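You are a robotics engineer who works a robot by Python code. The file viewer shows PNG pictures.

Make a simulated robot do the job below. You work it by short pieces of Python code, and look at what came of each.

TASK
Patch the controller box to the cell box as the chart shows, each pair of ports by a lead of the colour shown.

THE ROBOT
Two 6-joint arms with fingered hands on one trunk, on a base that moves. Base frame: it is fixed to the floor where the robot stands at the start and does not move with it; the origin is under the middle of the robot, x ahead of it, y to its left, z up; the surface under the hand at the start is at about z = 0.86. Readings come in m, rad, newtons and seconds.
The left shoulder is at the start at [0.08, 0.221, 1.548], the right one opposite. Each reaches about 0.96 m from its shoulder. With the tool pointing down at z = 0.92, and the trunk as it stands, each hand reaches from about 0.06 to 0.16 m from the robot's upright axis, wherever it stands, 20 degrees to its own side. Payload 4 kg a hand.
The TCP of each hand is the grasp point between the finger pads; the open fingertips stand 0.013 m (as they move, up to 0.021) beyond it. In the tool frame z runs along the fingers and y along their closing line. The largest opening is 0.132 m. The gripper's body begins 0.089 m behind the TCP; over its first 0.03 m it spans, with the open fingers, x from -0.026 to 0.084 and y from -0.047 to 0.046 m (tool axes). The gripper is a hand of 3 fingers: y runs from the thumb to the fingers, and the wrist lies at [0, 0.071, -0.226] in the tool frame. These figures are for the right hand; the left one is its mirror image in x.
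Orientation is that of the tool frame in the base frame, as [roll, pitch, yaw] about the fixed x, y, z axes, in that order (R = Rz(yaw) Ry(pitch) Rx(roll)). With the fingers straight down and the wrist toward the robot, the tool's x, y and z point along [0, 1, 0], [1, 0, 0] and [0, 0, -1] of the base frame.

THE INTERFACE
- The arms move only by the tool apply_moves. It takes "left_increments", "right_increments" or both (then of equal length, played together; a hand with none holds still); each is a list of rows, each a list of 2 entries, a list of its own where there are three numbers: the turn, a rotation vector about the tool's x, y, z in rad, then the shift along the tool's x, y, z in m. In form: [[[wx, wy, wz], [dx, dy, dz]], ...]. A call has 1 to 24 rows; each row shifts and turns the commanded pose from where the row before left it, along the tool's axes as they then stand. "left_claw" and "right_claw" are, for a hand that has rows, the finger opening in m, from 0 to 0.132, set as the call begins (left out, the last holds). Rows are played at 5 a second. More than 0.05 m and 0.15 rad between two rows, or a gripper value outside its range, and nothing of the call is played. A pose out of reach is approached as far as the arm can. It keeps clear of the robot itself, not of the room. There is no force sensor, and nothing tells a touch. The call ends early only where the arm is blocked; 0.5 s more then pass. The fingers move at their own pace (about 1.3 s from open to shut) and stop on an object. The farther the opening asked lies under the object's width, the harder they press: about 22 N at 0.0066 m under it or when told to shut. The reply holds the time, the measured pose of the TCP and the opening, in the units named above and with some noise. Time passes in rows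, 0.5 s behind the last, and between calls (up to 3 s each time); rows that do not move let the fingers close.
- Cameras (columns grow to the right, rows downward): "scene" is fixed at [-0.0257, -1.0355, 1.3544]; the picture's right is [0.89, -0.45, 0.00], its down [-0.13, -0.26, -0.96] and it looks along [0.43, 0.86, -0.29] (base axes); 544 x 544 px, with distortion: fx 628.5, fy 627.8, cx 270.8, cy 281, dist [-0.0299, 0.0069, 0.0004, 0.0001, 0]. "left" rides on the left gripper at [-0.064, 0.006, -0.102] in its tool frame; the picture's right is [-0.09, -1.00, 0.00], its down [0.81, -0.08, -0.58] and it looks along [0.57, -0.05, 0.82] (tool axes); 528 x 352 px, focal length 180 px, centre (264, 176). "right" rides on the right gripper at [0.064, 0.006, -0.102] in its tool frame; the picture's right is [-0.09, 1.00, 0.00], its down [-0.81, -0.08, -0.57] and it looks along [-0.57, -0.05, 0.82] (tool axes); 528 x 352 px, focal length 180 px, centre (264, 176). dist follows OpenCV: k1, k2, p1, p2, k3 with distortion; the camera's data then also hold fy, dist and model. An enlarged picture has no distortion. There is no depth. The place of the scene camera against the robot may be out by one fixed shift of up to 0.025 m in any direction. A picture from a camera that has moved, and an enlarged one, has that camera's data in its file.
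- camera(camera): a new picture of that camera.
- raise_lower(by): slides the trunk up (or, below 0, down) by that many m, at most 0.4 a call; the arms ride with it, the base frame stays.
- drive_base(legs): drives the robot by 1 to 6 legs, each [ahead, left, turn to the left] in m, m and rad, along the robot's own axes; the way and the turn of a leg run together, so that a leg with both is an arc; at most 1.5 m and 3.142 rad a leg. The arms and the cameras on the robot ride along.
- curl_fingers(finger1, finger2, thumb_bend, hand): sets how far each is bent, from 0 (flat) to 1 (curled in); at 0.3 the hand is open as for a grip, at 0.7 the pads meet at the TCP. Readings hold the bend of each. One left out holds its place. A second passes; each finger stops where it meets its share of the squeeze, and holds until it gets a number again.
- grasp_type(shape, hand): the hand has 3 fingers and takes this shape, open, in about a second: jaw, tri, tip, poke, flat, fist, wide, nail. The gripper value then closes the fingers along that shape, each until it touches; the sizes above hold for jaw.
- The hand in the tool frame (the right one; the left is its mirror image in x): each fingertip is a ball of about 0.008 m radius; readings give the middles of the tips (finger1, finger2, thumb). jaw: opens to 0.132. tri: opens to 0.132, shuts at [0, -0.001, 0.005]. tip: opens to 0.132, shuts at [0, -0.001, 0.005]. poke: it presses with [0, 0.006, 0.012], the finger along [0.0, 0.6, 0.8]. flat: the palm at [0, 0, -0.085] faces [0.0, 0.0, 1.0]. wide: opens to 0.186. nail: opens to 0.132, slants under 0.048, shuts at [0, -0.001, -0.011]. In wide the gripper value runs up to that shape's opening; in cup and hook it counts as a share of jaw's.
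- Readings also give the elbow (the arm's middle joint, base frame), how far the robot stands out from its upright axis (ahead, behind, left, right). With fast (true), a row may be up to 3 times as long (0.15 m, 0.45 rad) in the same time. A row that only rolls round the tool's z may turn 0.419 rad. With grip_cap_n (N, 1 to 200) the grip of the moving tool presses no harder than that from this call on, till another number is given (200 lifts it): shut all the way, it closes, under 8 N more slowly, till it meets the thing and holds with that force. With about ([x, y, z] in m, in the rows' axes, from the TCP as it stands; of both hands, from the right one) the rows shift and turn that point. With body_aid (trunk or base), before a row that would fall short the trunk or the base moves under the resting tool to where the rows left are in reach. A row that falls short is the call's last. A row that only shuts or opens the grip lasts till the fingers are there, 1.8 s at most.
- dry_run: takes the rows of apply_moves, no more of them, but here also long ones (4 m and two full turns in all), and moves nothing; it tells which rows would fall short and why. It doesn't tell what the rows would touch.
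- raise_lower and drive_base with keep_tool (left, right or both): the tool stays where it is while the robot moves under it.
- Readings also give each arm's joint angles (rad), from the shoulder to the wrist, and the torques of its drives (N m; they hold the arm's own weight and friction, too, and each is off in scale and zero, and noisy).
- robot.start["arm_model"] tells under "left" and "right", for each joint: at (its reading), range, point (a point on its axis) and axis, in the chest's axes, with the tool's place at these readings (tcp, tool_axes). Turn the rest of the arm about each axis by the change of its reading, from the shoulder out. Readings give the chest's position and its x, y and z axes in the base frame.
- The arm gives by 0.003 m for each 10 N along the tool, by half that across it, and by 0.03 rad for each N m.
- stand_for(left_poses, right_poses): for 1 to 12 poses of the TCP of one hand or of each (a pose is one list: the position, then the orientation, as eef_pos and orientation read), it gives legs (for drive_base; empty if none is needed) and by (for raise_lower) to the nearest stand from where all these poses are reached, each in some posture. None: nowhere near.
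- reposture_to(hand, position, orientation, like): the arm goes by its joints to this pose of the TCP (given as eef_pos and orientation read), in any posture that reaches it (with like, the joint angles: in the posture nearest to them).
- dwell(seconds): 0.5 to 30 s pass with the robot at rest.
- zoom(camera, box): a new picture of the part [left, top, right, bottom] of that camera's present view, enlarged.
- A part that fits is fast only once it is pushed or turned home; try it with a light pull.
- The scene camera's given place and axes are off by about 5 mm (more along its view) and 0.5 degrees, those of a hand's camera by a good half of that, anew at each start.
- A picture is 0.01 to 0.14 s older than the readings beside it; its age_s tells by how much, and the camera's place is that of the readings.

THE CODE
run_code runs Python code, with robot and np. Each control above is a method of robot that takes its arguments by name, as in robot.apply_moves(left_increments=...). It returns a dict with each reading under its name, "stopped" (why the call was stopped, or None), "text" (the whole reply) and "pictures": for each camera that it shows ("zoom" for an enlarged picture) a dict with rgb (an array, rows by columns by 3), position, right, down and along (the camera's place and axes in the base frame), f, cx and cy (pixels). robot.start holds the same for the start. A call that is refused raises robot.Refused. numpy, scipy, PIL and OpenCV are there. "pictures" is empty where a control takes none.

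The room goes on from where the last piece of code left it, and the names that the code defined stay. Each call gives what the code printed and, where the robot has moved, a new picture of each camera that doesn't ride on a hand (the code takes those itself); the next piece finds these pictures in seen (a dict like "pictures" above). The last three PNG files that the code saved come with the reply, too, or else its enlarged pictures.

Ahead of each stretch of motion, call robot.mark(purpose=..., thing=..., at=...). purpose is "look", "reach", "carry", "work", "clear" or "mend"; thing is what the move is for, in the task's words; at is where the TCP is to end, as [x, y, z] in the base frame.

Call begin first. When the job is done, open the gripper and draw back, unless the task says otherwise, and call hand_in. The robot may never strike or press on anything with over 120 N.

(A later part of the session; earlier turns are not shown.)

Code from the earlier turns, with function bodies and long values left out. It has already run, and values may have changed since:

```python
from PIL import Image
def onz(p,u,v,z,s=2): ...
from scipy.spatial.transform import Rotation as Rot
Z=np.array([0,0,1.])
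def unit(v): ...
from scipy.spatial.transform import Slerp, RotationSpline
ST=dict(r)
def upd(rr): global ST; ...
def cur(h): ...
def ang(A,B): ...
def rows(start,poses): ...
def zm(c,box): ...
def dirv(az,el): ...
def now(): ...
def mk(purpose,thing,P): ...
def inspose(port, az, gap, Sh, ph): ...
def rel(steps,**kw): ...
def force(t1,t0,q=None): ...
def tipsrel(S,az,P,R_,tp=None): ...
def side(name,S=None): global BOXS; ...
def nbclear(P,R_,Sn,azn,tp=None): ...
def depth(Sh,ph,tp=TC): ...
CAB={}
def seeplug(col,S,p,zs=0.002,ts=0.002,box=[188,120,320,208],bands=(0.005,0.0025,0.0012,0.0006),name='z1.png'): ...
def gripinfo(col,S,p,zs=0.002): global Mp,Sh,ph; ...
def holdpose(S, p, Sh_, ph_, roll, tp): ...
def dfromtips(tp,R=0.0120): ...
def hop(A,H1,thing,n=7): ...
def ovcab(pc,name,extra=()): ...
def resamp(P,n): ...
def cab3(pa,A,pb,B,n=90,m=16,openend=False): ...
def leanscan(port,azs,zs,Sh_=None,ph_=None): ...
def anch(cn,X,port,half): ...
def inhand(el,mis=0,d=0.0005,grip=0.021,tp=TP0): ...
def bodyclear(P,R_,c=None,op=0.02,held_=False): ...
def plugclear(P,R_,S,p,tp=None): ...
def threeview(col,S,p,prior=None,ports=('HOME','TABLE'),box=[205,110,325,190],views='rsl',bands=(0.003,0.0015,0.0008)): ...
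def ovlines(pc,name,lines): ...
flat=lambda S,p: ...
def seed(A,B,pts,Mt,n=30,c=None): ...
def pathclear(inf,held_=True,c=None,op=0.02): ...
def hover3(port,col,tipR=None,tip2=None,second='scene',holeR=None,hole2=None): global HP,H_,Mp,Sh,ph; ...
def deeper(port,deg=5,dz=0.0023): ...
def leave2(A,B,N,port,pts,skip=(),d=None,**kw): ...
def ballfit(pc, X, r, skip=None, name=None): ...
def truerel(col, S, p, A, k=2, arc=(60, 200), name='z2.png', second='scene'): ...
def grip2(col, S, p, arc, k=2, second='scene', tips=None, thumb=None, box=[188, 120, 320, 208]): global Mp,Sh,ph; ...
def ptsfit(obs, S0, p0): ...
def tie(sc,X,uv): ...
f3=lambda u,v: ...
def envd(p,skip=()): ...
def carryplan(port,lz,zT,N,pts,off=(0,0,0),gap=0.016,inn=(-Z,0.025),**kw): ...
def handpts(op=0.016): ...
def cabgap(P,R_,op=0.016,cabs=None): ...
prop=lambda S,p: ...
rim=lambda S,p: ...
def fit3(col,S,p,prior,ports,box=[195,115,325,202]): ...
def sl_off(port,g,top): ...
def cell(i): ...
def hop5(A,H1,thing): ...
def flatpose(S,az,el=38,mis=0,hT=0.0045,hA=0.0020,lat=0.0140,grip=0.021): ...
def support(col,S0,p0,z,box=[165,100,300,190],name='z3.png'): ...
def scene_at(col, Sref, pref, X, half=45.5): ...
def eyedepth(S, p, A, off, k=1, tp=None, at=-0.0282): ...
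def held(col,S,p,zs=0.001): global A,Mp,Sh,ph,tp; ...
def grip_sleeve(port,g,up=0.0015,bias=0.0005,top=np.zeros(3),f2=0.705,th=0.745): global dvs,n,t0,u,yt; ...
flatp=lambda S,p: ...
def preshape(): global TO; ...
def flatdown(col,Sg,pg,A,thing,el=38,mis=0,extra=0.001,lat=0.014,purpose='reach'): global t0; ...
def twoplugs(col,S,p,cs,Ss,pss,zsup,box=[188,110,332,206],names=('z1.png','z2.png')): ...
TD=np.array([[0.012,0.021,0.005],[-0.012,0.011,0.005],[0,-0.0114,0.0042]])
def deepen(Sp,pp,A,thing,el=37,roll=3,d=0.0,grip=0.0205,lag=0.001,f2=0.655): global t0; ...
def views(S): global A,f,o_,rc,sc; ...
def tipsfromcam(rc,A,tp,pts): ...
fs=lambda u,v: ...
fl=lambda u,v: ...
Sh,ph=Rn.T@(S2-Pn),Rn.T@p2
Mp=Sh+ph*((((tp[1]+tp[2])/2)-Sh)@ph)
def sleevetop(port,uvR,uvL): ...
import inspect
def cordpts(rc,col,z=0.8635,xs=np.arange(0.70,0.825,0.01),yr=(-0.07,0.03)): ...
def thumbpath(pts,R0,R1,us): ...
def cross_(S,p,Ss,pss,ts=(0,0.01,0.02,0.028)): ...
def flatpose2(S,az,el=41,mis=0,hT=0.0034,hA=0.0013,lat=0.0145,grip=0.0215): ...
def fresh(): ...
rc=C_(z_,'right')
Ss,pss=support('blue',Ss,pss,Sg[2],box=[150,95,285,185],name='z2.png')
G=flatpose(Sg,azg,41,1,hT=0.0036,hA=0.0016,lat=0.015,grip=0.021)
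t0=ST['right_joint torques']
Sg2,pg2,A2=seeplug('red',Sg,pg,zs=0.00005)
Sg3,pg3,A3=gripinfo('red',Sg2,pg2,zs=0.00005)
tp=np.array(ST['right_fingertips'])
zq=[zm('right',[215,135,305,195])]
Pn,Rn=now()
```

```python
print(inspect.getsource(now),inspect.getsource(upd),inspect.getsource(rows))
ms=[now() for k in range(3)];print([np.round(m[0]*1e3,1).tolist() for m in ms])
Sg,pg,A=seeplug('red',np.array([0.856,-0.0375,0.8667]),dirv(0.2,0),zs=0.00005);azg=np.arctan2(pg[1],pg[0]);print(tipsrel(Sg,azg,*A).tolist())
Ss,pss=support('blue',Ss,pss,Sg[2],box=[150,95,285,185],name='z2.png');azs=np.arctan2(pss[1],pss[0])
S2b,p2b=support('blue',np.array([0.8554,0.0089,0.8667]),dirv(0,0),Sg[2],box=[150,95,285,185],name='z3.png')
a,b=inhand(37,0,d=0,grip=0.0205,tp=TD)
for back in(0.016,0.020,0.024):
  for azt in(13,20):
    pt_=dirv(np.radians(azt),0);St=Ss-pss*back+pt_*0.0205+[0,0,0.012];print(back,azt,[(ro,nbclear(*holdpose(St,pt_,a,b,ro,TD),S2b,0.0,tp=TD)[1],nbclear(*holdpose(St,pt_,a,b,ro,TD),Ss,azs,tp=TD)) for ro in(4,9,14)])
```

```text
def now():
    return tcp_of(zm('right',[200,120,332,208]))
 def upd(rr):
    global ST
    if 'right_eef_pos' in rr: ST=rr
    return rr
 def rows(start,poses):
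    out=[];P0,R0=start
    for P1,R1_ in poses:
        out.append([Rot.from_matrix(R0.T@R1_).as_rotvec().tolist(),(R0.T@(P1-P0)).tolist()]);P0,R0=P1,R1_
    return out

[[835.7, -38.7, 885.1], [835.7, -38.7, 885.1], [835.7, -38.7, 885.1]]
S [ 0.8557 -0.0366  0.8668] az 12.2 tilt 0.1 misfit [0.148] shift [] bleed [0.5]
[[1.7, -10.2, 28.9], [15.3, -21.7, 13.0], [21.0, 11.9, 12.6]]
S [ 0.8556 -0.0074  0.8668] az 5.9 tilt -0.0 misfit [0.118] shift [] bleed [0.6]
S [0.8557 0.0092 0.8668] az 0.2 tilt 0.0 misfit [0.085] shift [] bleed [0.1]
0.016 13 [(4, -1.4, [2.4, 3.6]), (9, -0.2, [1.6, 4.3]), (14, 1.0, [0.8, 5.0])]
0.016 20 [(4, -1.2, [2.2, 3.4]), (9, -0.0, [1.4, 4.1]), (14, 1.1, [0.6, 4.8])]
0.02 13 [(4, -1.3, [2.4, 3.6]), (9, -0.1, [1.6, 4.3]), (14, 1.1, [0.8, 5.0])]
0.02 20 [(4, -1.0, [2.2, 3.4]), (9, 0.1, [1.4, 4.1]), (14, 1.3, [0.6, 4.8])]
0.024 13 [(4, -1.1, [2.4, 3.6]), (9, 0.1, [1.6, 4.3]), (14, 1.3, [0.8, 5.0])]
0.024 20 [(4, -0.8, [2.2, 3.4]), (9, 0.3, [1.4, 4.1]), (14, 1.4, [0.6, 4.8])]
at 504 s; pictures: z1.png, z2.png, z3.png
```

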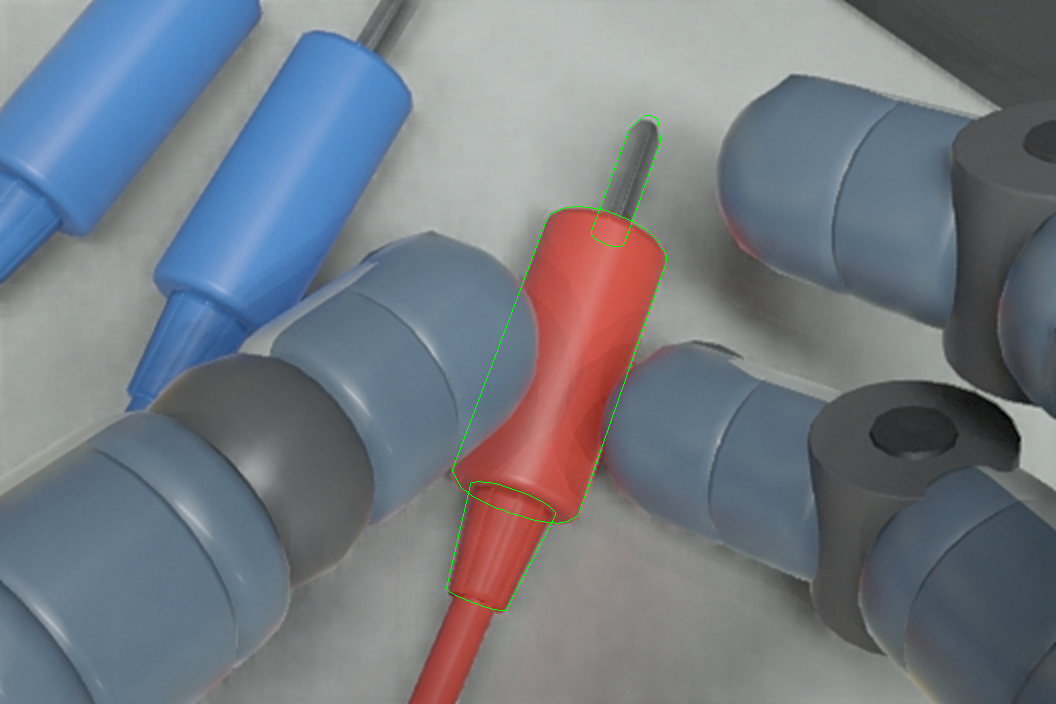

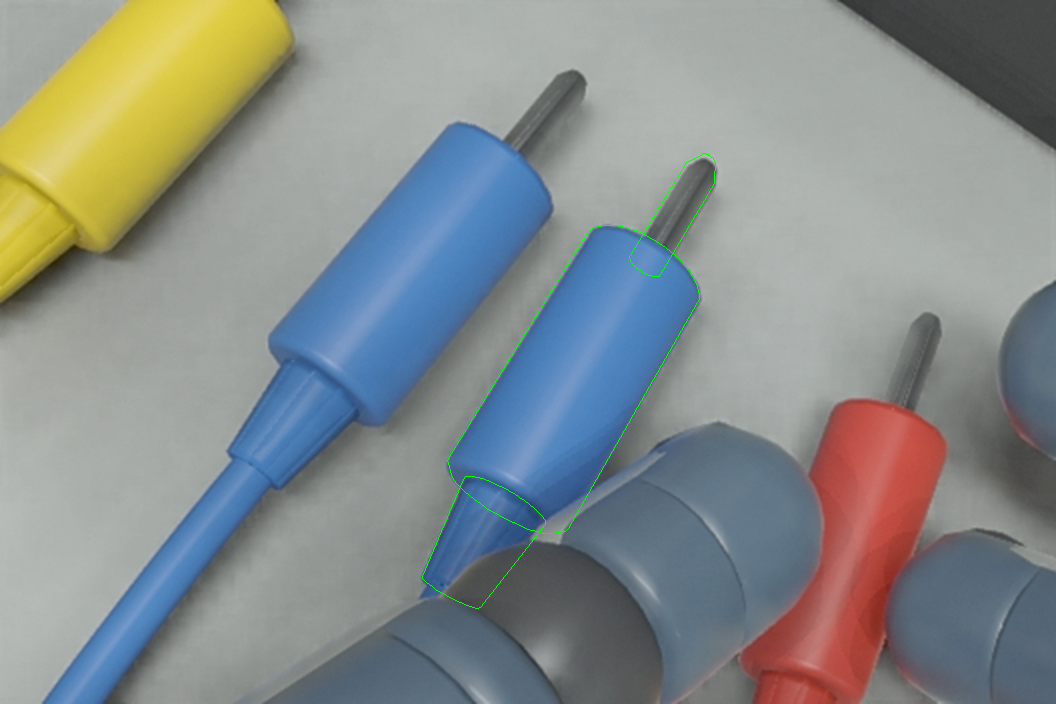

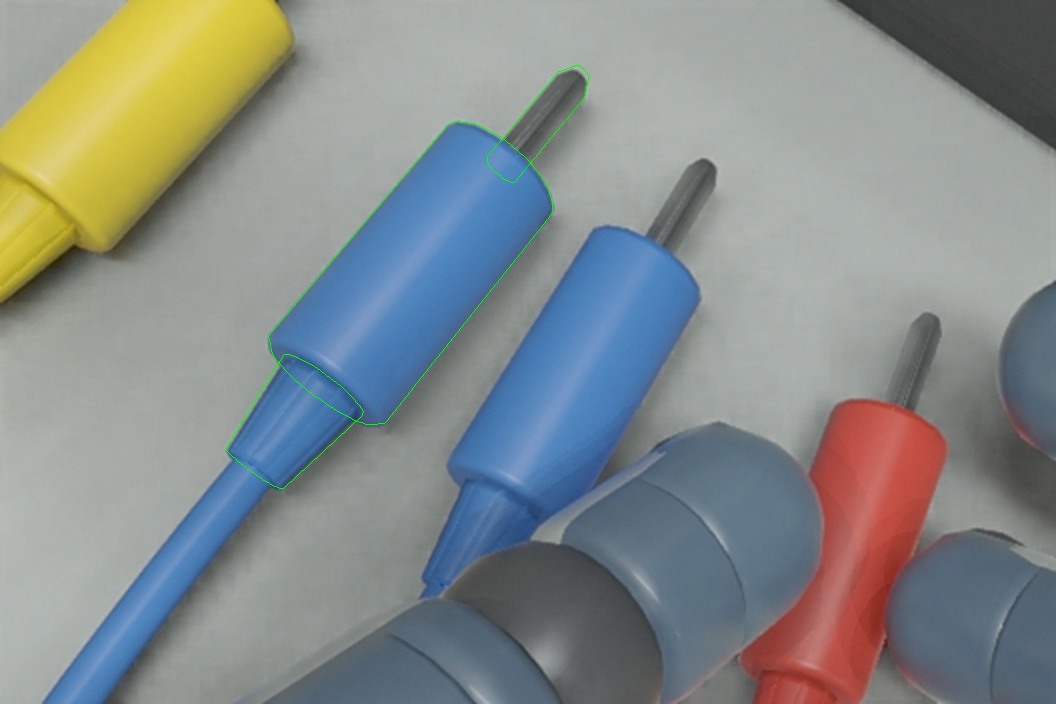

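```python
CMD=list(now());ERR=[]
def amove(rw,**kw):
    rr=upd(robot.apply_moves(right_increments=rw,**kw));P,R_=CMD
    for w,d in rw: P=P+R_@np.array(d);R_=R_@Rot.from_rotvec(w).as_matrix()
    CMD[:]=[P,R_];return rr
def go(poses,claw=None,start=None,**kw):
    start=start or tuple(CMD);rw=rows(start,poses);first=True
    while rw:
        n=len(rw) if len(rw)<=24 else (len(rw)+1)//2 if len(rw)<=48 else 24
        a=dict(kw)
        if first and claw is not None: a['right_claw']=claw
        rr=amove(rw[:n],**a);rw=rw[n:];first=False
        if rr['stopped'] or 'short' in rr['text']: print('STOPPED',rr['stopped'],rr['text'][:400]);break
    P_,R_=cur('right');print('t',ST['time'],'err',np.round((P_-poses[-1][0])*1e3,1),'to CMD',np.round((P_-CMD[0])*1e3,1),np.round(Rot.from_matrix(R_@CMD[1].T).as_rotvec(),3),'cz',ST['chest position'][2])
    return rr
def rel(steps,**kw):
    Pn,Rn=now();rw=[[[0,0,0],(CMD[1].T@np.array(s_,float)).tolist()] for s_ in steps]
    rr=amove(rw,**kw);print('t',rr['time'],rr['stopped'],'moved',(now()[0]-Pn)*1e3,'asked',np.sum(steps,0)*1e3,'to CMD',np.round((now()[0]-CMD[0])*1e3,1),rr['right_fingertips'],rr['right_bend']);return rr
def trunk(by):
    r=upd(robot.raise_lower(by=by));CMD[0]=CMD[0]+Z*by;print(r['time'],r['stopped'],r['chest position'],'to CMD',np.round((now()[0]-CMD[0])*1e3,1),r['right_fingertips']);return r
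G=flatpose(Sg,azg,41,3,hT=0.0036,hA=0.0022,lat=0.0145,grip=0.0215);left_=np.cross(Z,dirv(azg,0));print(nbclear(*G,Ss,azs),tipsrel(Sg,azg,*G).tolist())
mk('mend','second red lead, far plug',G[0]);r=upd(robot.curl_fingers(finger2=0.635,hand='right'))
t0=ST['right_joint torques'];ps=[(G[0]+Z*0.007+left_*0.0003,G[1]),(G[0]+Z*0.003,G[1]),(G[0]-Z*0.002,G[1])];go(ps,grip_cap_n=15);print(force(ST['right_joint torques'],t0),ST['right_fingertips'])
```

```text
[36.1, -0.7] [[3.2, -6.6, 20.7], [16.5, -18.8, 5.1], [22.8, 14.6, 3.8]]
t 506.2 err [-1.   0.4  2.2] to CMD [-1.   0.4  2.2] [ 0.004 -0.004  0.002] cz 1.3325
[-0.303  -1.1472 -2.7514] [[0.0117, 0.0207, 0.0057], [-0.0121, 0.0183, 0.0051], [0.0002, -0.0092, 0.004]]
at 506 s; pictures: scene, 2113_zoom.png
```

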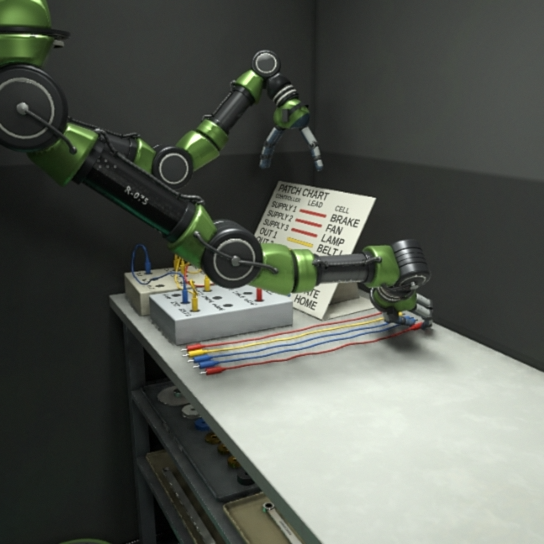

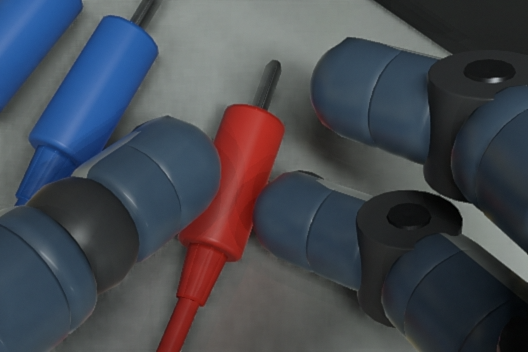

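```python
Sg2,pg2,A2=seeplug('red',Sg,pg,zs=0.00005);az2=np.arctan2(pg2[1],pg2[0]);tr=tipsrel(Sg2,az2,*A2,tp=ST['right_fingertips']);print(tr.tolist(),(A2[0]-G[0])*1e3);zA=side('z2.png',Sg2+[-0.015,0.005,0.008])
```

```text
S [ 0.8551 -0.0371  0.8668] az 12.1 tilt 0.1 misfit [0.132] shift [] bleed [0.4]
[[2.3, -6.4, 19.8], [16.4, -16.0, 3.0], [21.2, 13.7, 3.5]] [ 0.1868 -0.0457 -0.9625]
at 506 s; pictures: z1.png, z2.png
```

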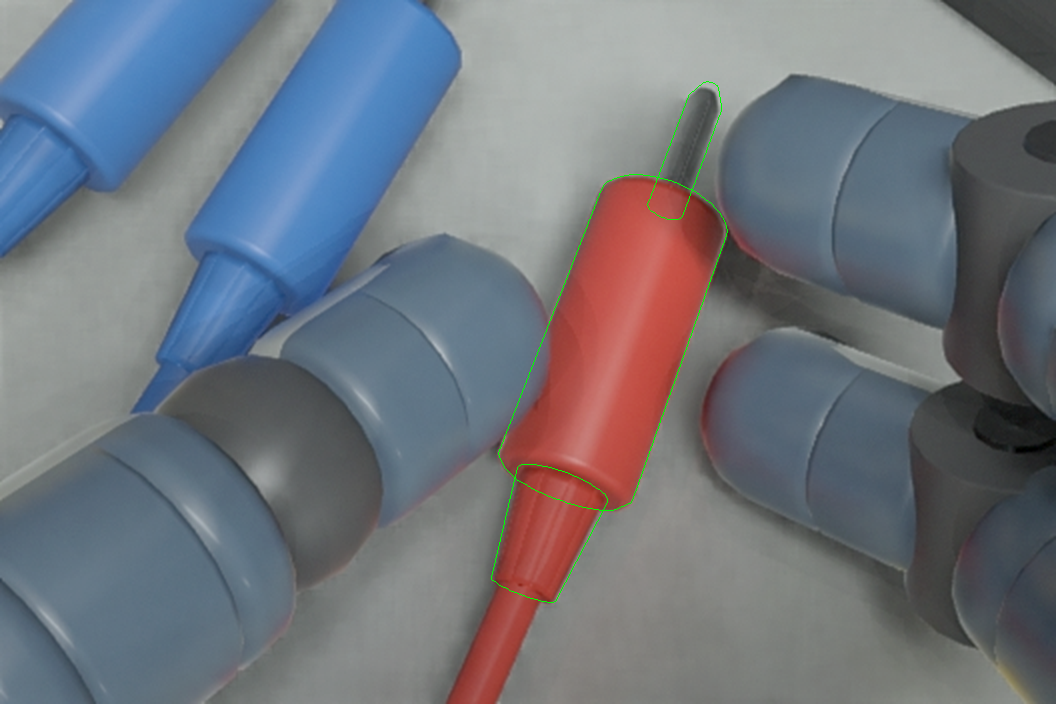

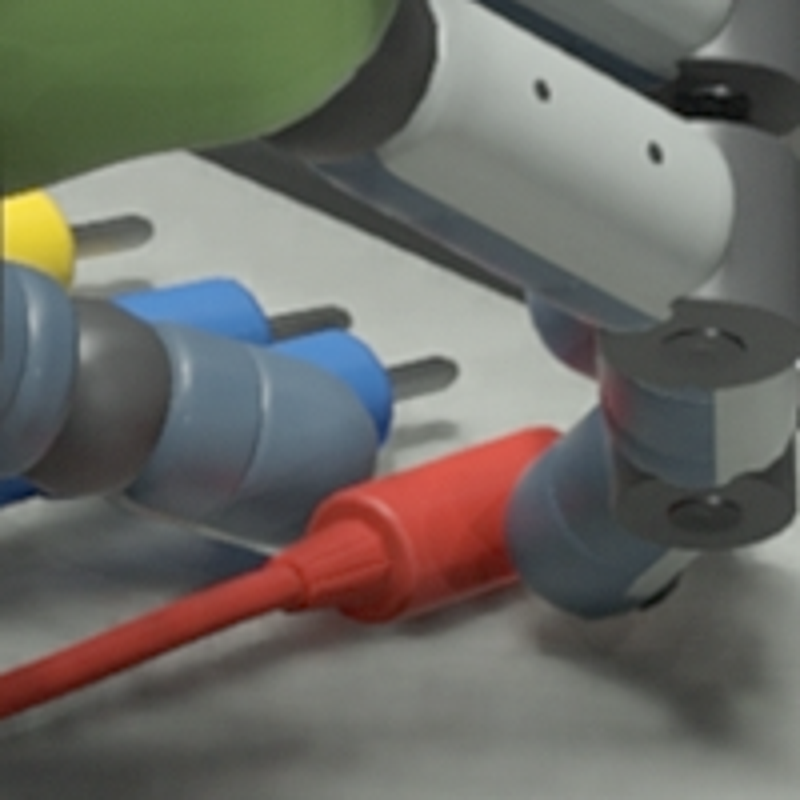

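```python
r=upd(robot.curl_fingers(finger2=0.73,hand='right'));print(r['right_bend'],r['right_fingertips'])
```

```text
[0.62, 0.7, 0.7] [[0.0117, 0.0207, 0.0057], [-0.0119, 0.0097, 0.0037], [0.0002, -0.0111, 0.005]]
at 508 s; pictures: scene
```

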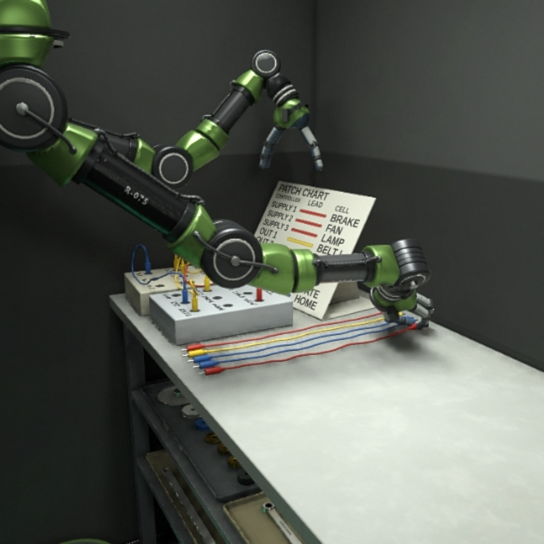

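```python
Sg3,pg3,A3=gripinfo('red',Sg2,pg2,zs=0.00005);tp=np.array(ST['right_fingertips']);print(tipsrel(Sg3,np.arctan2(pg3[1],pg3[0]),*A3,tp=tp).tolist(),force(ST['right_joint torques'],t0),(A3[0]-CMD[0])*1e3);zA=side('z2.png')
Ss,pss=support('blue',Ss,pss,Sg3[2],box=[150,85,285,175]);azs=np.arctan2(pss[1],pss[0])
```

```text
S [ 0.8536 -0.0353  0.8668] az 9.5 tilt 0.3 misfit [0.114] shift [] bleed [-0.]
tips [[0.0117, 0.0207, 0.0057], [-0.0119, 0.0097, 0.0037], [0.0002, -0.0111, 0.005]] d,grip,angle [ 2.4 19.7 41.7] axial A-T -1.6 tip distance 24.1
[[0.8, -8.4, 20.3], [18.9, -11.4, 1.8], [20.6, 12.6, 2.8]] [ 1.8332  0.6384 -5.5454] [0.2782 0.0803 1.5708]
S [ 0.8547 -0.0077  0.8667] az 5.9 tilt -0.0 misfit [0.072] shift [] bleed [0.2]
at 508 s; pictures: z1.png, z2.png, z3.png
```

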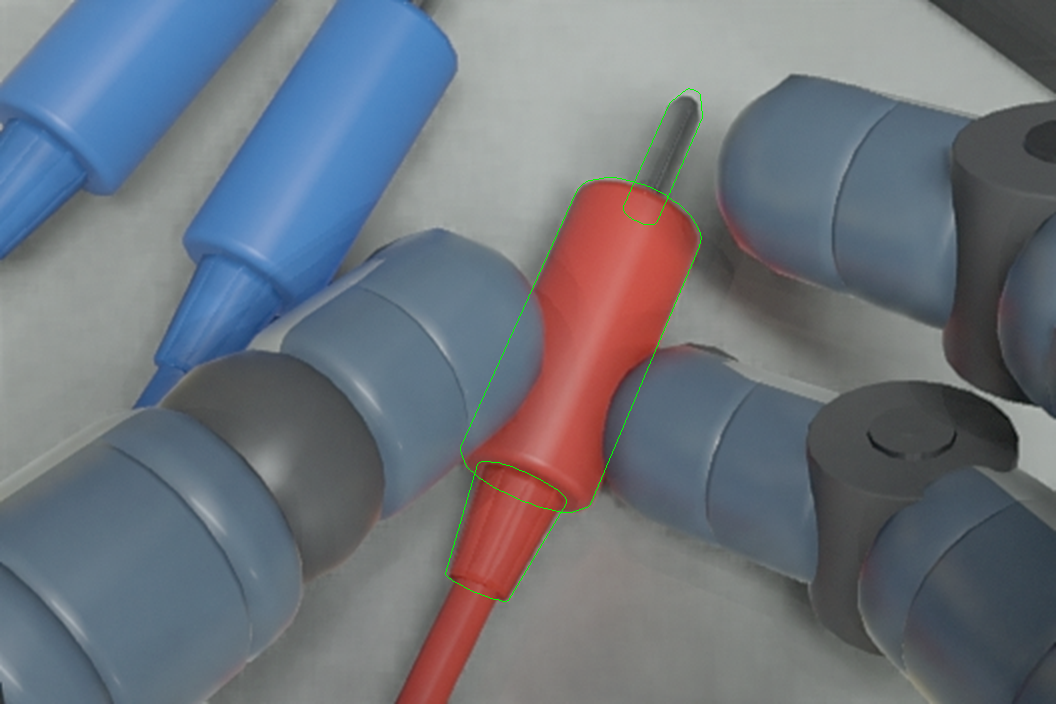

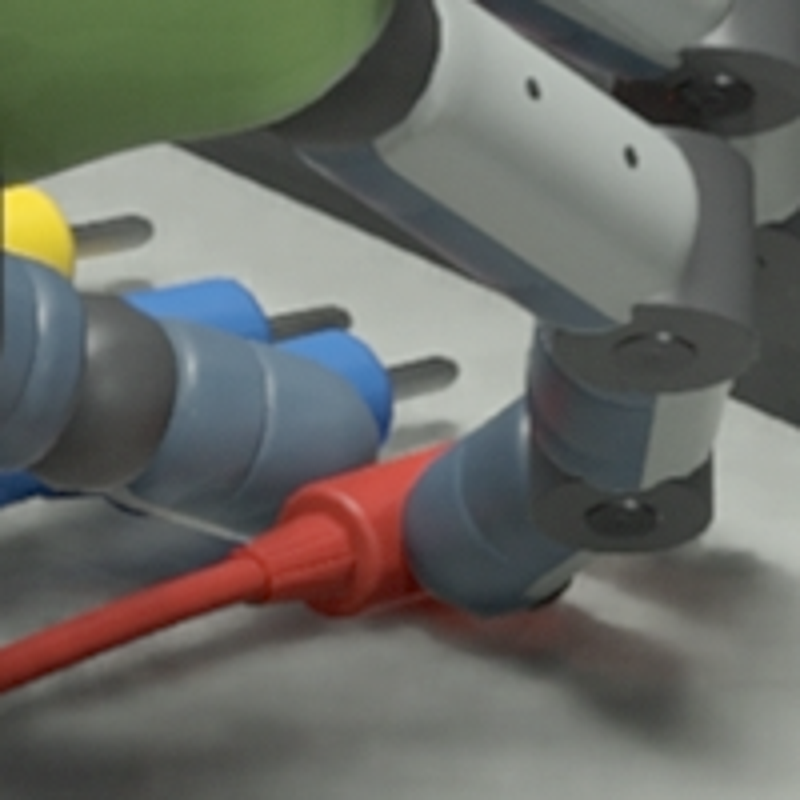

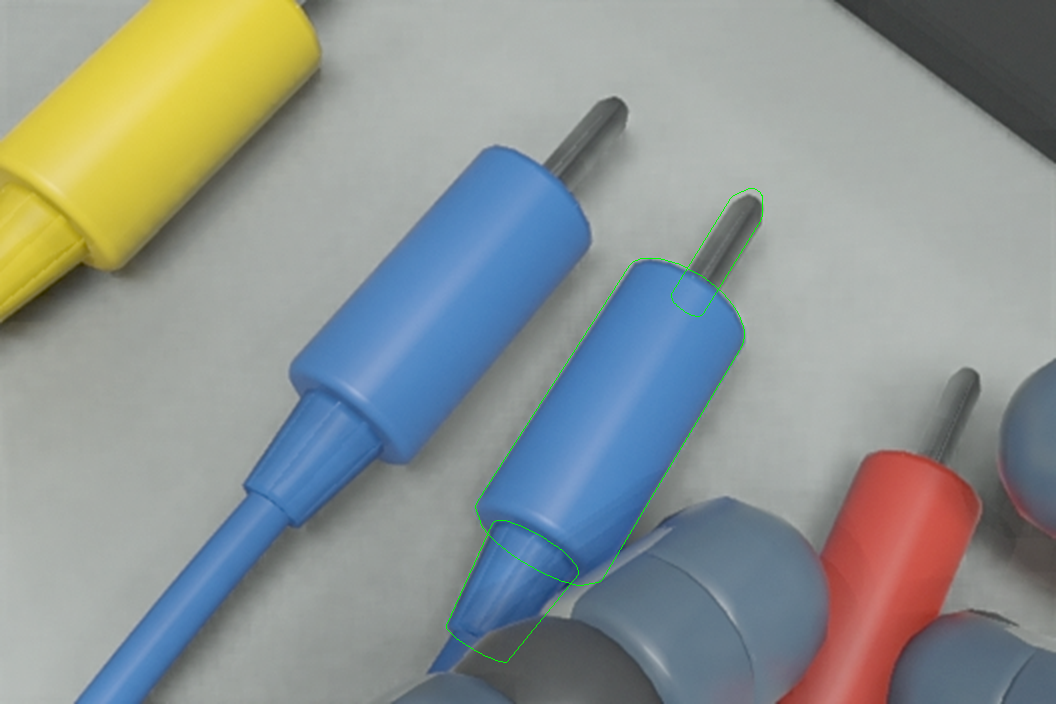

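```python
def hop6(H1,thing,peak=0.004):
    # rise at once, cross, and end pressing lightly on the rest
    A=tuple(CMD);sl=Slerp([0,1],Rot.from_matrix([A[1],H1[1]]));M0,M1=A[0]+A[1]@Mp,H1[0]+H1[1]@Mp;ps=[]
    for u,dz in zip([0.02,0.38,0.88,1.03,1.0],[-0.002,peak+0.001,peak,0.0005,-0.001]):
        R_=sl([min(u,1)]).as_matrix()[0];M=M0+(M1-M0)*u;M[2]=M1[2]+dz;ps.append((M-R_@Mp,R_))
    mk('carry',thing,H1[0]);go(ps);tp=np.array(ST['right_fingertips']);print(tp.tolist(),'tip distance %.1f'%(np.linalg.norm(tp[1]-tp[2])*1e3))
pt_=dirv(np.radians(15),0);St=Ss-pss*0.017+pt_*0.020+[0,0,0.012]
H1=holdpose(St+[0,0.0005,0],pt_,Sh,ph,7,tp);print(np.degrees(ang(H1[1],A3[1])),nbclear(*H1,S2b,0.0,tp=TD));t0=ST['right_joint torques']
hop6(H1,'second red lead, far plug (onto the blue plug for a deeper grip)')
```

```text
7.280909215899879 [18.3, 2.2]
t 509.3 err [-1.2 -0.3  1.4] to CMD [-1.2 -0.3  1.4] [ 0.003 -0.002  0.002] cz 1.3326
[[0.0117, 0.0207, 0.0057], [-0.0119, 0.0097, 0.0037], [-0.0003, -0.0087, 0.0051]] tip distance 21.8
at 509 s; pictures: scene
```

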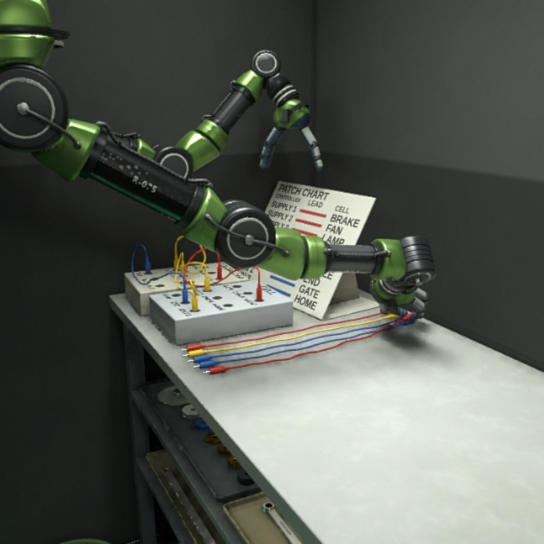

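```python
S6,p6,A=seeplug('red',St,pt_,zs=0.0003,ts=0.01,box=[188,110,332,206],name='z3.png');tp=np.array(ST['right_fingertips']);print(np.round(depth(A[1].T@(S6-A[0]),A[1].T@p6,tp),1),(S6-St)*1e3,(A[0]-H1[0])*1e3)
cross_(S6,p6,Ss,pss);views(St-pt_*0.015)
```

```text
S [ 0.8585 -0.0056  0.8792] az 15.6 tilt 3.0 misfit [0.109] shift [] bleed [0.1]
[ 2.9 20.1 44.3] [ 1.4105 -1.2846  0.5008] [ 0.3918 -1.5003 -0.0985]
[[-4.0, 1.7, 12.5], [5.8, 0.1, 12.0], [15.7, -1.6, 11.5], [23.5, -3.0, 11.1]]
at 509 s; pictures: z3.png, z1.png, z2.png
```

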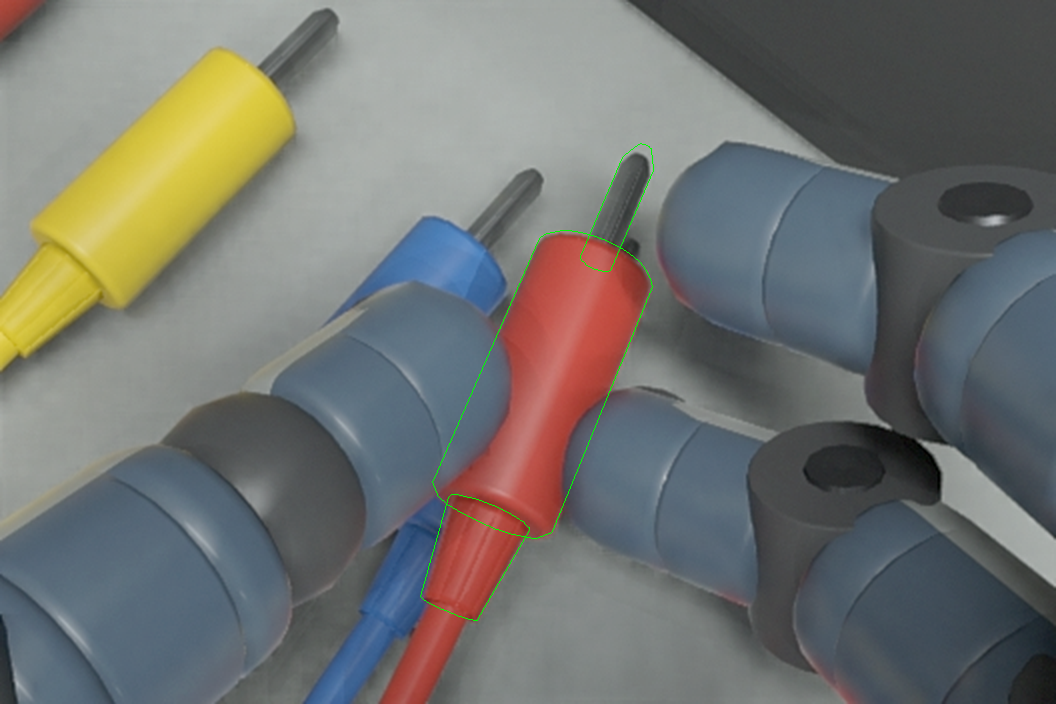

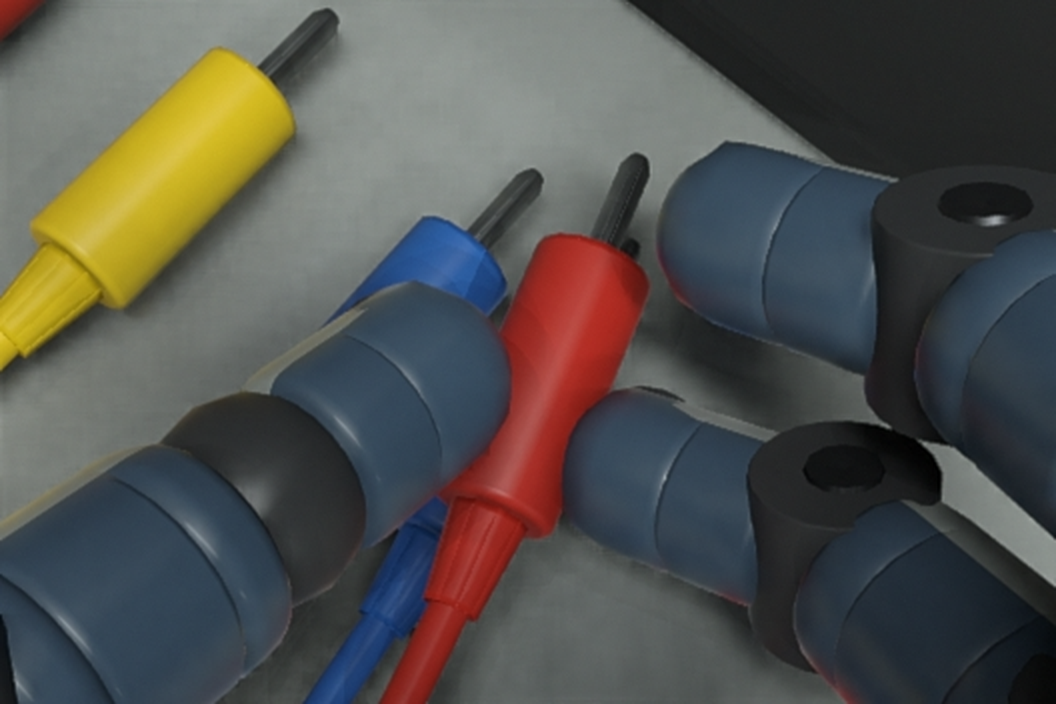

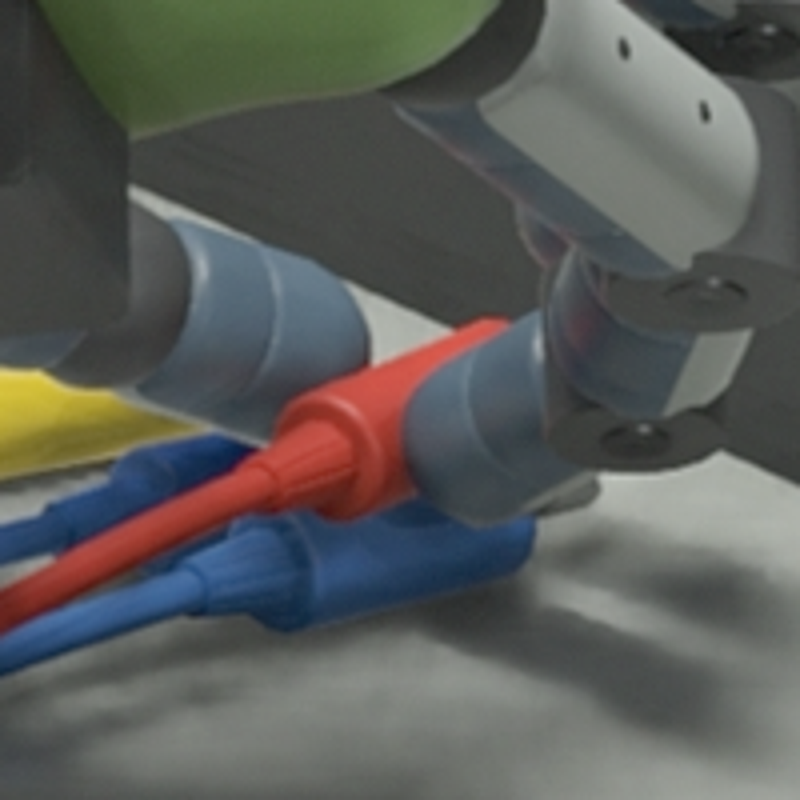

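```python
T1=onz(rc,630,243,0.8667);T2=onz(rc,387,622,0.8667);print(T1,T2,np.linalg.norm(T1-T2));pb=unit(T1-T2);Sb=T2+pb*0.038;print(Sb,np.degrees(np.arctan2(pb[1],pb[0])))
R1=onz(rc,636,160,0.8787);R2=onz(rc,450,608,0.8787);print(np.linalg.norm(R1-R2));pr=unit(R1-R2);Sr=R2+pr*0.038;print(Sr,np.degrees(np.arctan2(pr[1],pr[0])));cross_(Sr,pr,Sb,pb)
print(tipsrel(Sr,np.arctan2(pr[1],pr[0]),*A,tp=TD).tolist(),unit(Sr-rc['position']),force(ST['right_joint torques'],t0))
```

```text
[ 0.8692 -0.0057  0.8667] [ 0.8189 -0.0115  0.8667] 0.05060127456306289
[ 0.8567 -0.0072  0.8667] 6.570800782441397
0.05108126219142055
[ 0.8583 -0.0054  0.8787] 15.984985788403346
[[-1.8, 1.6, 12.0], [8.0, -0.1, 12.0], [17.9, -1.7, 12.0], [25.8, -3.0, 12.0]]
[[1.8, -10.0, 20.3], [18.4, -11.9, 0.3], [21.9, 13.0, 4.1]] [ 0.4371  0.0971 -0.8941] [-1.2562 -1.0048  2.3844]
at 509 s; pictures: none, as the robot has not moved
```

```python
lf=np.cross(Z,pb);mk('carry','second red lead, far plug (centre it on the rest)',CMD[0]+lf*0.003);rel([lf*0.002+Z*0.0012,lf*0.0016-Z*0.0002,-Z*0.0012])
```

```text
t 510.4 None moved [-0.3529  5.0549 -1.0026] asked [-0.412   3.5764 -0.2   ] to CMD [0.5 0.1 0.1] [[0.0117, 0.0207, 0.0057], [-0.0119, 0.0097, 0.0037], [-0.0003, -0.0087, 0.0051]] [0.62, 0.69, 0.7]
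at 510 s; pictures: scene, 2131_zoom.png, 2133_zoom.png, 2134_zoom.png
```

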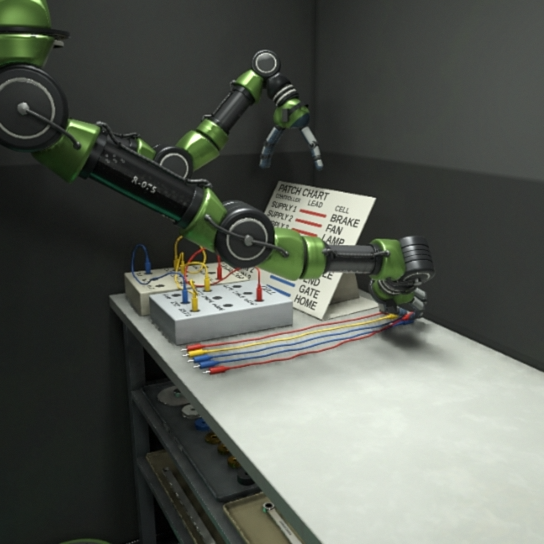

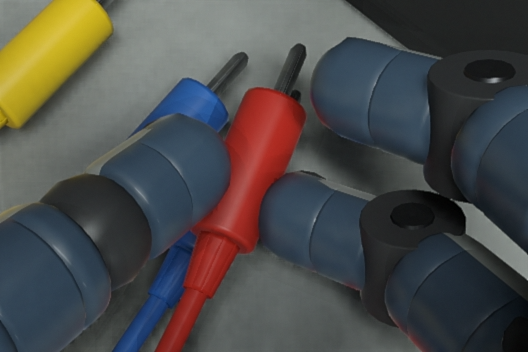

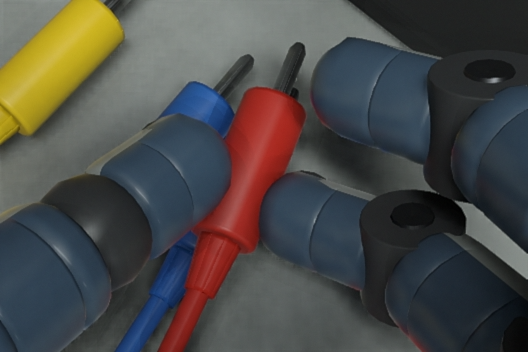

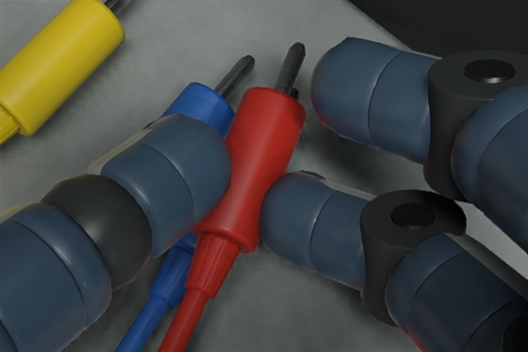

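```python
views(St-pt_*0.015);print(ST['right_fingertips'])
```

```text
[[0.0117, 0.0207, 0.0057], [-0.0119, 0.0097, 0.0037], [-0.0003, -0.0087, 0.0051]]
at 511 s; pictures: z1.png, z2.png
```

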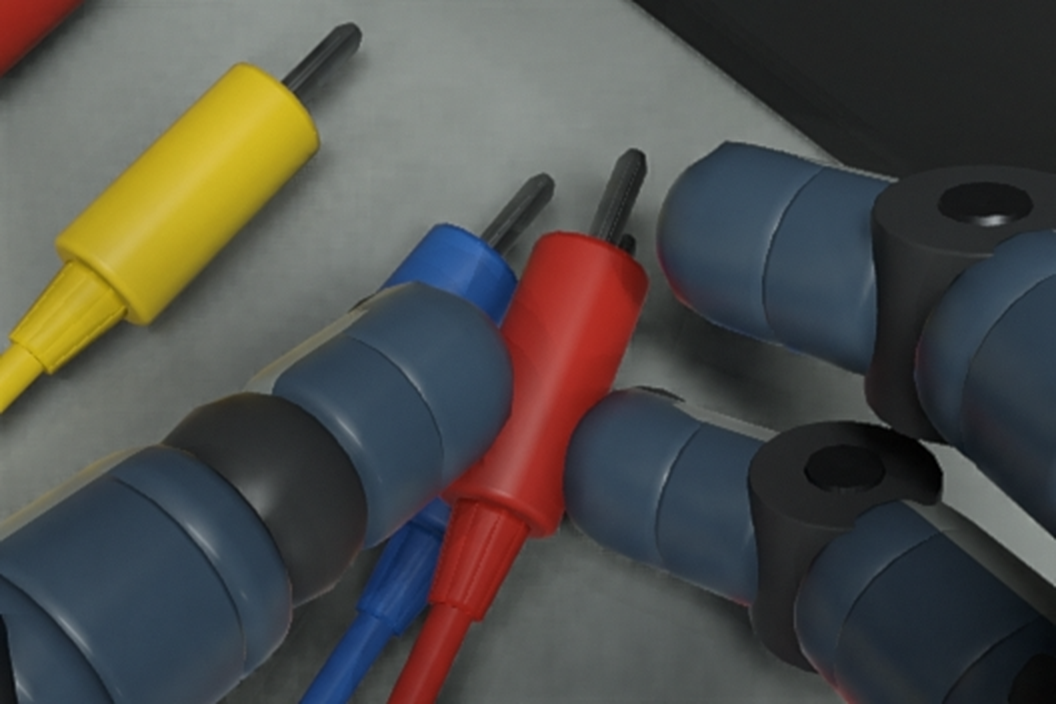

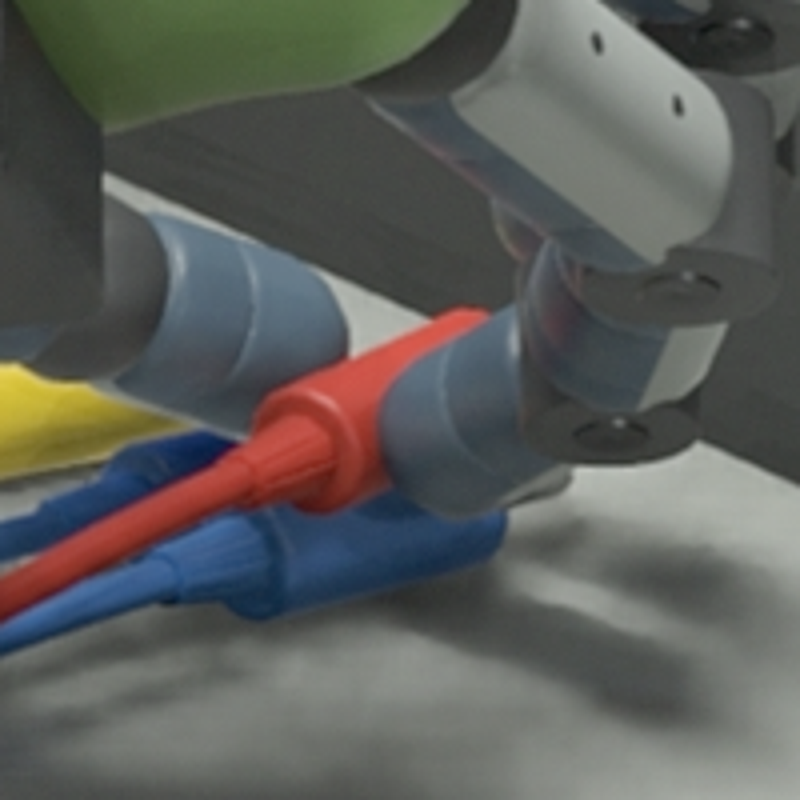

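```python
X=np.array([0.45,0.26,0.96]);sc=anch('scene',X,'HOME',70);lc=anch('left',X,'BRAKE',100);ovcab(sc,'z1.png');ovcab(lc,'z2.png');print({k:len(v) for k,v in CAB.items()})
```

```text
scene ring 1.0
left ring 0.88
{'red8': 18, 'blue1': 17, 'yel6': 20}
at 511 s; pictures: z1.png, z2.png
```

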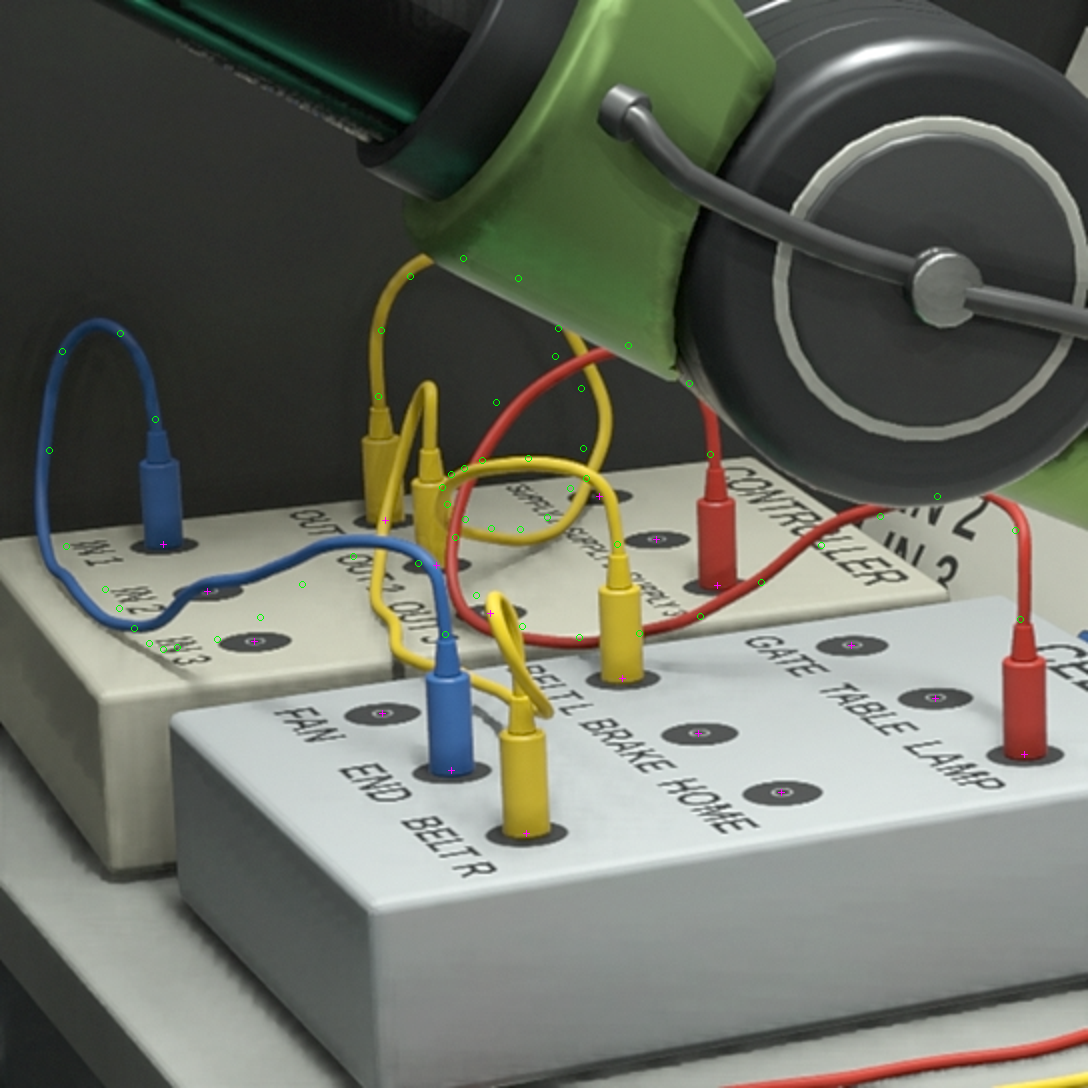

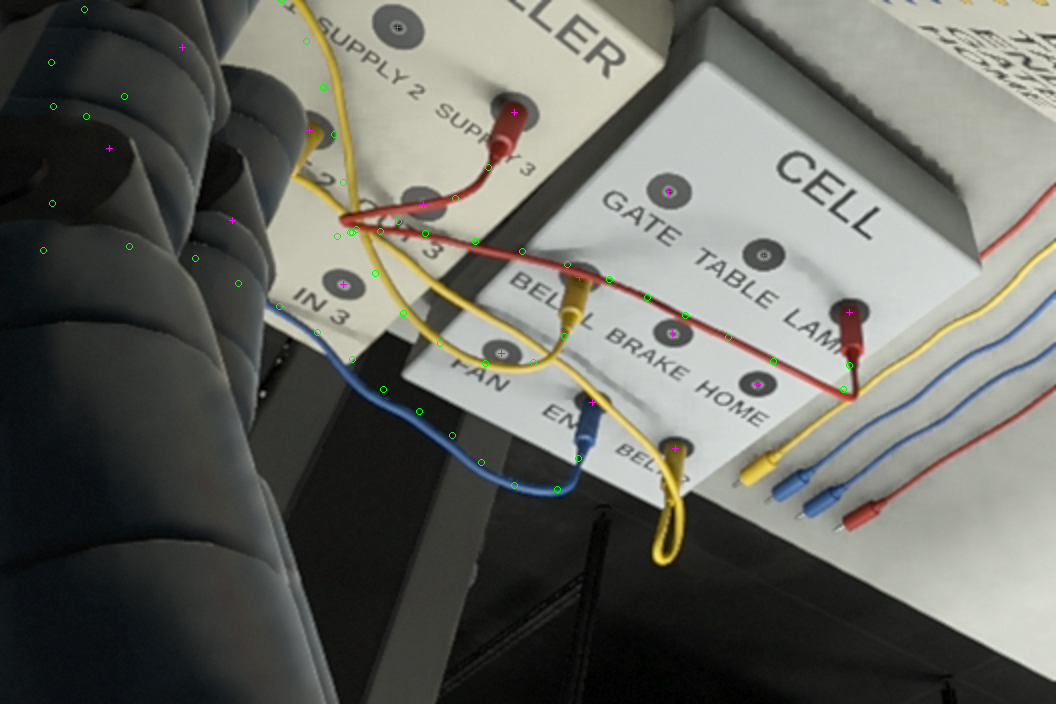

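```python
CAB['y5']=cab3(sc,[(520,695),(505,640),(497,597),(510,610),(535,680),(548,712),(525,700),(470,680),(430,668),(398,652),(395,625),(378,600),(380,540),(395,460),(412,400),(428,384),(432,420)],
 lc,[(668,505),(660,540),(663,562),(676,545),(680,510),(668,470),(630,425),(590,388),(540,350),(480,318),(420,278),(370,235),(330,200),(298,177),(303,165)],m=20);print(np.round(CAB['y5'],3).tolist())
b1=cab3(sc,[(445,635),(438,580),(410,548),(360,538),(300,555),(250,578),(205,585),(170,612),(135,627)],lc,[(580,460),(573,485),(545,493),(500,480),(450,443),(400,408),(365,390),(325,340),(270,300)],m=9);print(np.round(b1,3).tolist(),np.round(CAB['blue1'],3).tolist())
tp=np.array([[0.0117,0.0207,0.0057],[-0.0119,0.0097,0.0037],[0,-0.0100,0.0050]]);Pn,Rn=A
R1=onz(rc,634,157,0.8795);R2=onz(rc,457,608,0.8782);pr=unit(R1-R2);Sr=R2+pr*0.0375;Sh,ph=Rn.T@(Sr-Pn),Rn.T@pr;Mp=Sh+ph*((((tp[1]+tp[2])/2)-Sh)@ph);print(np.round(depth(Sh,ph,tp),1))
leanscan('BRAKE',range(-5,-111,-15),(1.33,1.37,1.42))
```

```text
miss 3.8 mm, length 0.380
[[0.395, 0.134, 0.959], [0.391, 0.131, 0.978], [0.395, 0.125, 0.97], [0.402, 0.135, 0.954], [0.409, 0.152, 0.946], [0.414, 0.17, 0.94], [0.417, 0.19, 0.936], [0.419, 0.209, 0.933], [0.42, 0.229, 0.929], [0.42, 0.249, 0.926], [0.417, 0.268, 0.924], [0.417, 0.288, 0.923], [0.419, 0.308, 0.923], [0.424, 0.328, 0.923], [0.427, 0.347, 0.922], [0.433, 0.366, 0.922], [0.439, 0.384, 0.927], [0.445, 0.392, 0.944], [0.452, 0.395, 0.962], [0.462, 0.397, 0.968]]
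miss 0.3 mm, length 0.203
[[0.395, 0.193, 0.959], [0.391, 0.204, 0.979], [0.381, 0.227, 0.978], [0.376, 0.25, 0.97], [0.369, 0.272, 0.959], [0.361, 0.295, 0.951], [0.363, 0.319, 0.943], [0.36, 0.34, 0.932], [0.354, 0.362, 0.921]] [[0.396, 0.194, 0.957], [0.391, 0.2, 0.977], [0.378, 0.218, 0.976], [0.368, 0.235, 0.965], [0.361, 0.252, 0.952], [0.354, 0.271, 0.942], [0.347, 0.292, 0.934], [0.349, 0.313, 0.928], [0.351, 0.335, 0.924], [0.353, 0.358, 0.922], [0.355, 0.381, 0.922], [0.357, 0.404, 0.922], [0.352, 0.43, 0.93], [0.355, 0.455, 0.955], [0.366, 0.475, 0.982], [0.384, 0.47, 0.987], [0.391, 0.46, 0.96]]
[ 1.2 19.8 42.4]
-5 -
-20 [(1.33, np.float64(0.08)), (1.37, np.float64(0.1)), (1.42, np.float64(0.14))] q7 2.34 plugs -9 chart 113 {'red8': (19, 7)}
-35 [(1.33, np.float64(0.26)), (1.37, np.float64(0.28)), (1.42, np.float64(0.32))] q7 2.46 plugs 10 chart 122 {}
-50 [(1.33, np.float64(0.3)), (1.37, np.float64(0.4)), (1.42, np.float64(0.53))] q7 2.59 plugs 2 chart 138 {}
-65 [(1.33, np.float64(0.17)), (1.37, np.float64(0.27)), (1.42, np.float64(0.41))] q7 2.72 plugs 15 chart 159 {}
-80 [(1.37, np.float64(0.1)), (1.42, np.float64(0.24))] q7 2.75 plugs 18 chart 186 {}
-95 -
-110 [(1.33, np.float64(0.23)), (1.37, np.float64(0.32)), (1.42, np.float64(0.35))] q7 -2.62 plugs -9 chart 194 {'y5': (13, 5)}
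at 511 s; pictures: none, as the robot has not moved
```

```python
CAB['blue1']=np.vstack([b1,CAB['blue1'][10:]]);CAB['y5'][-3:]=[[0.445,0.392,0.95],[0.453,0.395,0.985],[0.461,0.397,0.975]]
B=inspose('BRAKE',-60,0.016,Sh,ph);zq=[zm('right',[215,135,305,195])]
mk('carry','second red lead, plug to BRAKE',B[0]);r=trunk(0.03);zq.append(zm('right',[215,135,305,195]))
```

```text
512.5 None [0.0051, 0.1697, 1.3609] to CMD [ 0.8  0.3 -2. ] [[0.0117, 0.0207, 0.0057], [-0.0119, 0.0097, 0.0037], [-0.0003, -0.0087, 0.0051]]
at 513 s; pictures: scene, 2143_zoom.png, 2145_zoom.png, 2146_zoom.png
```

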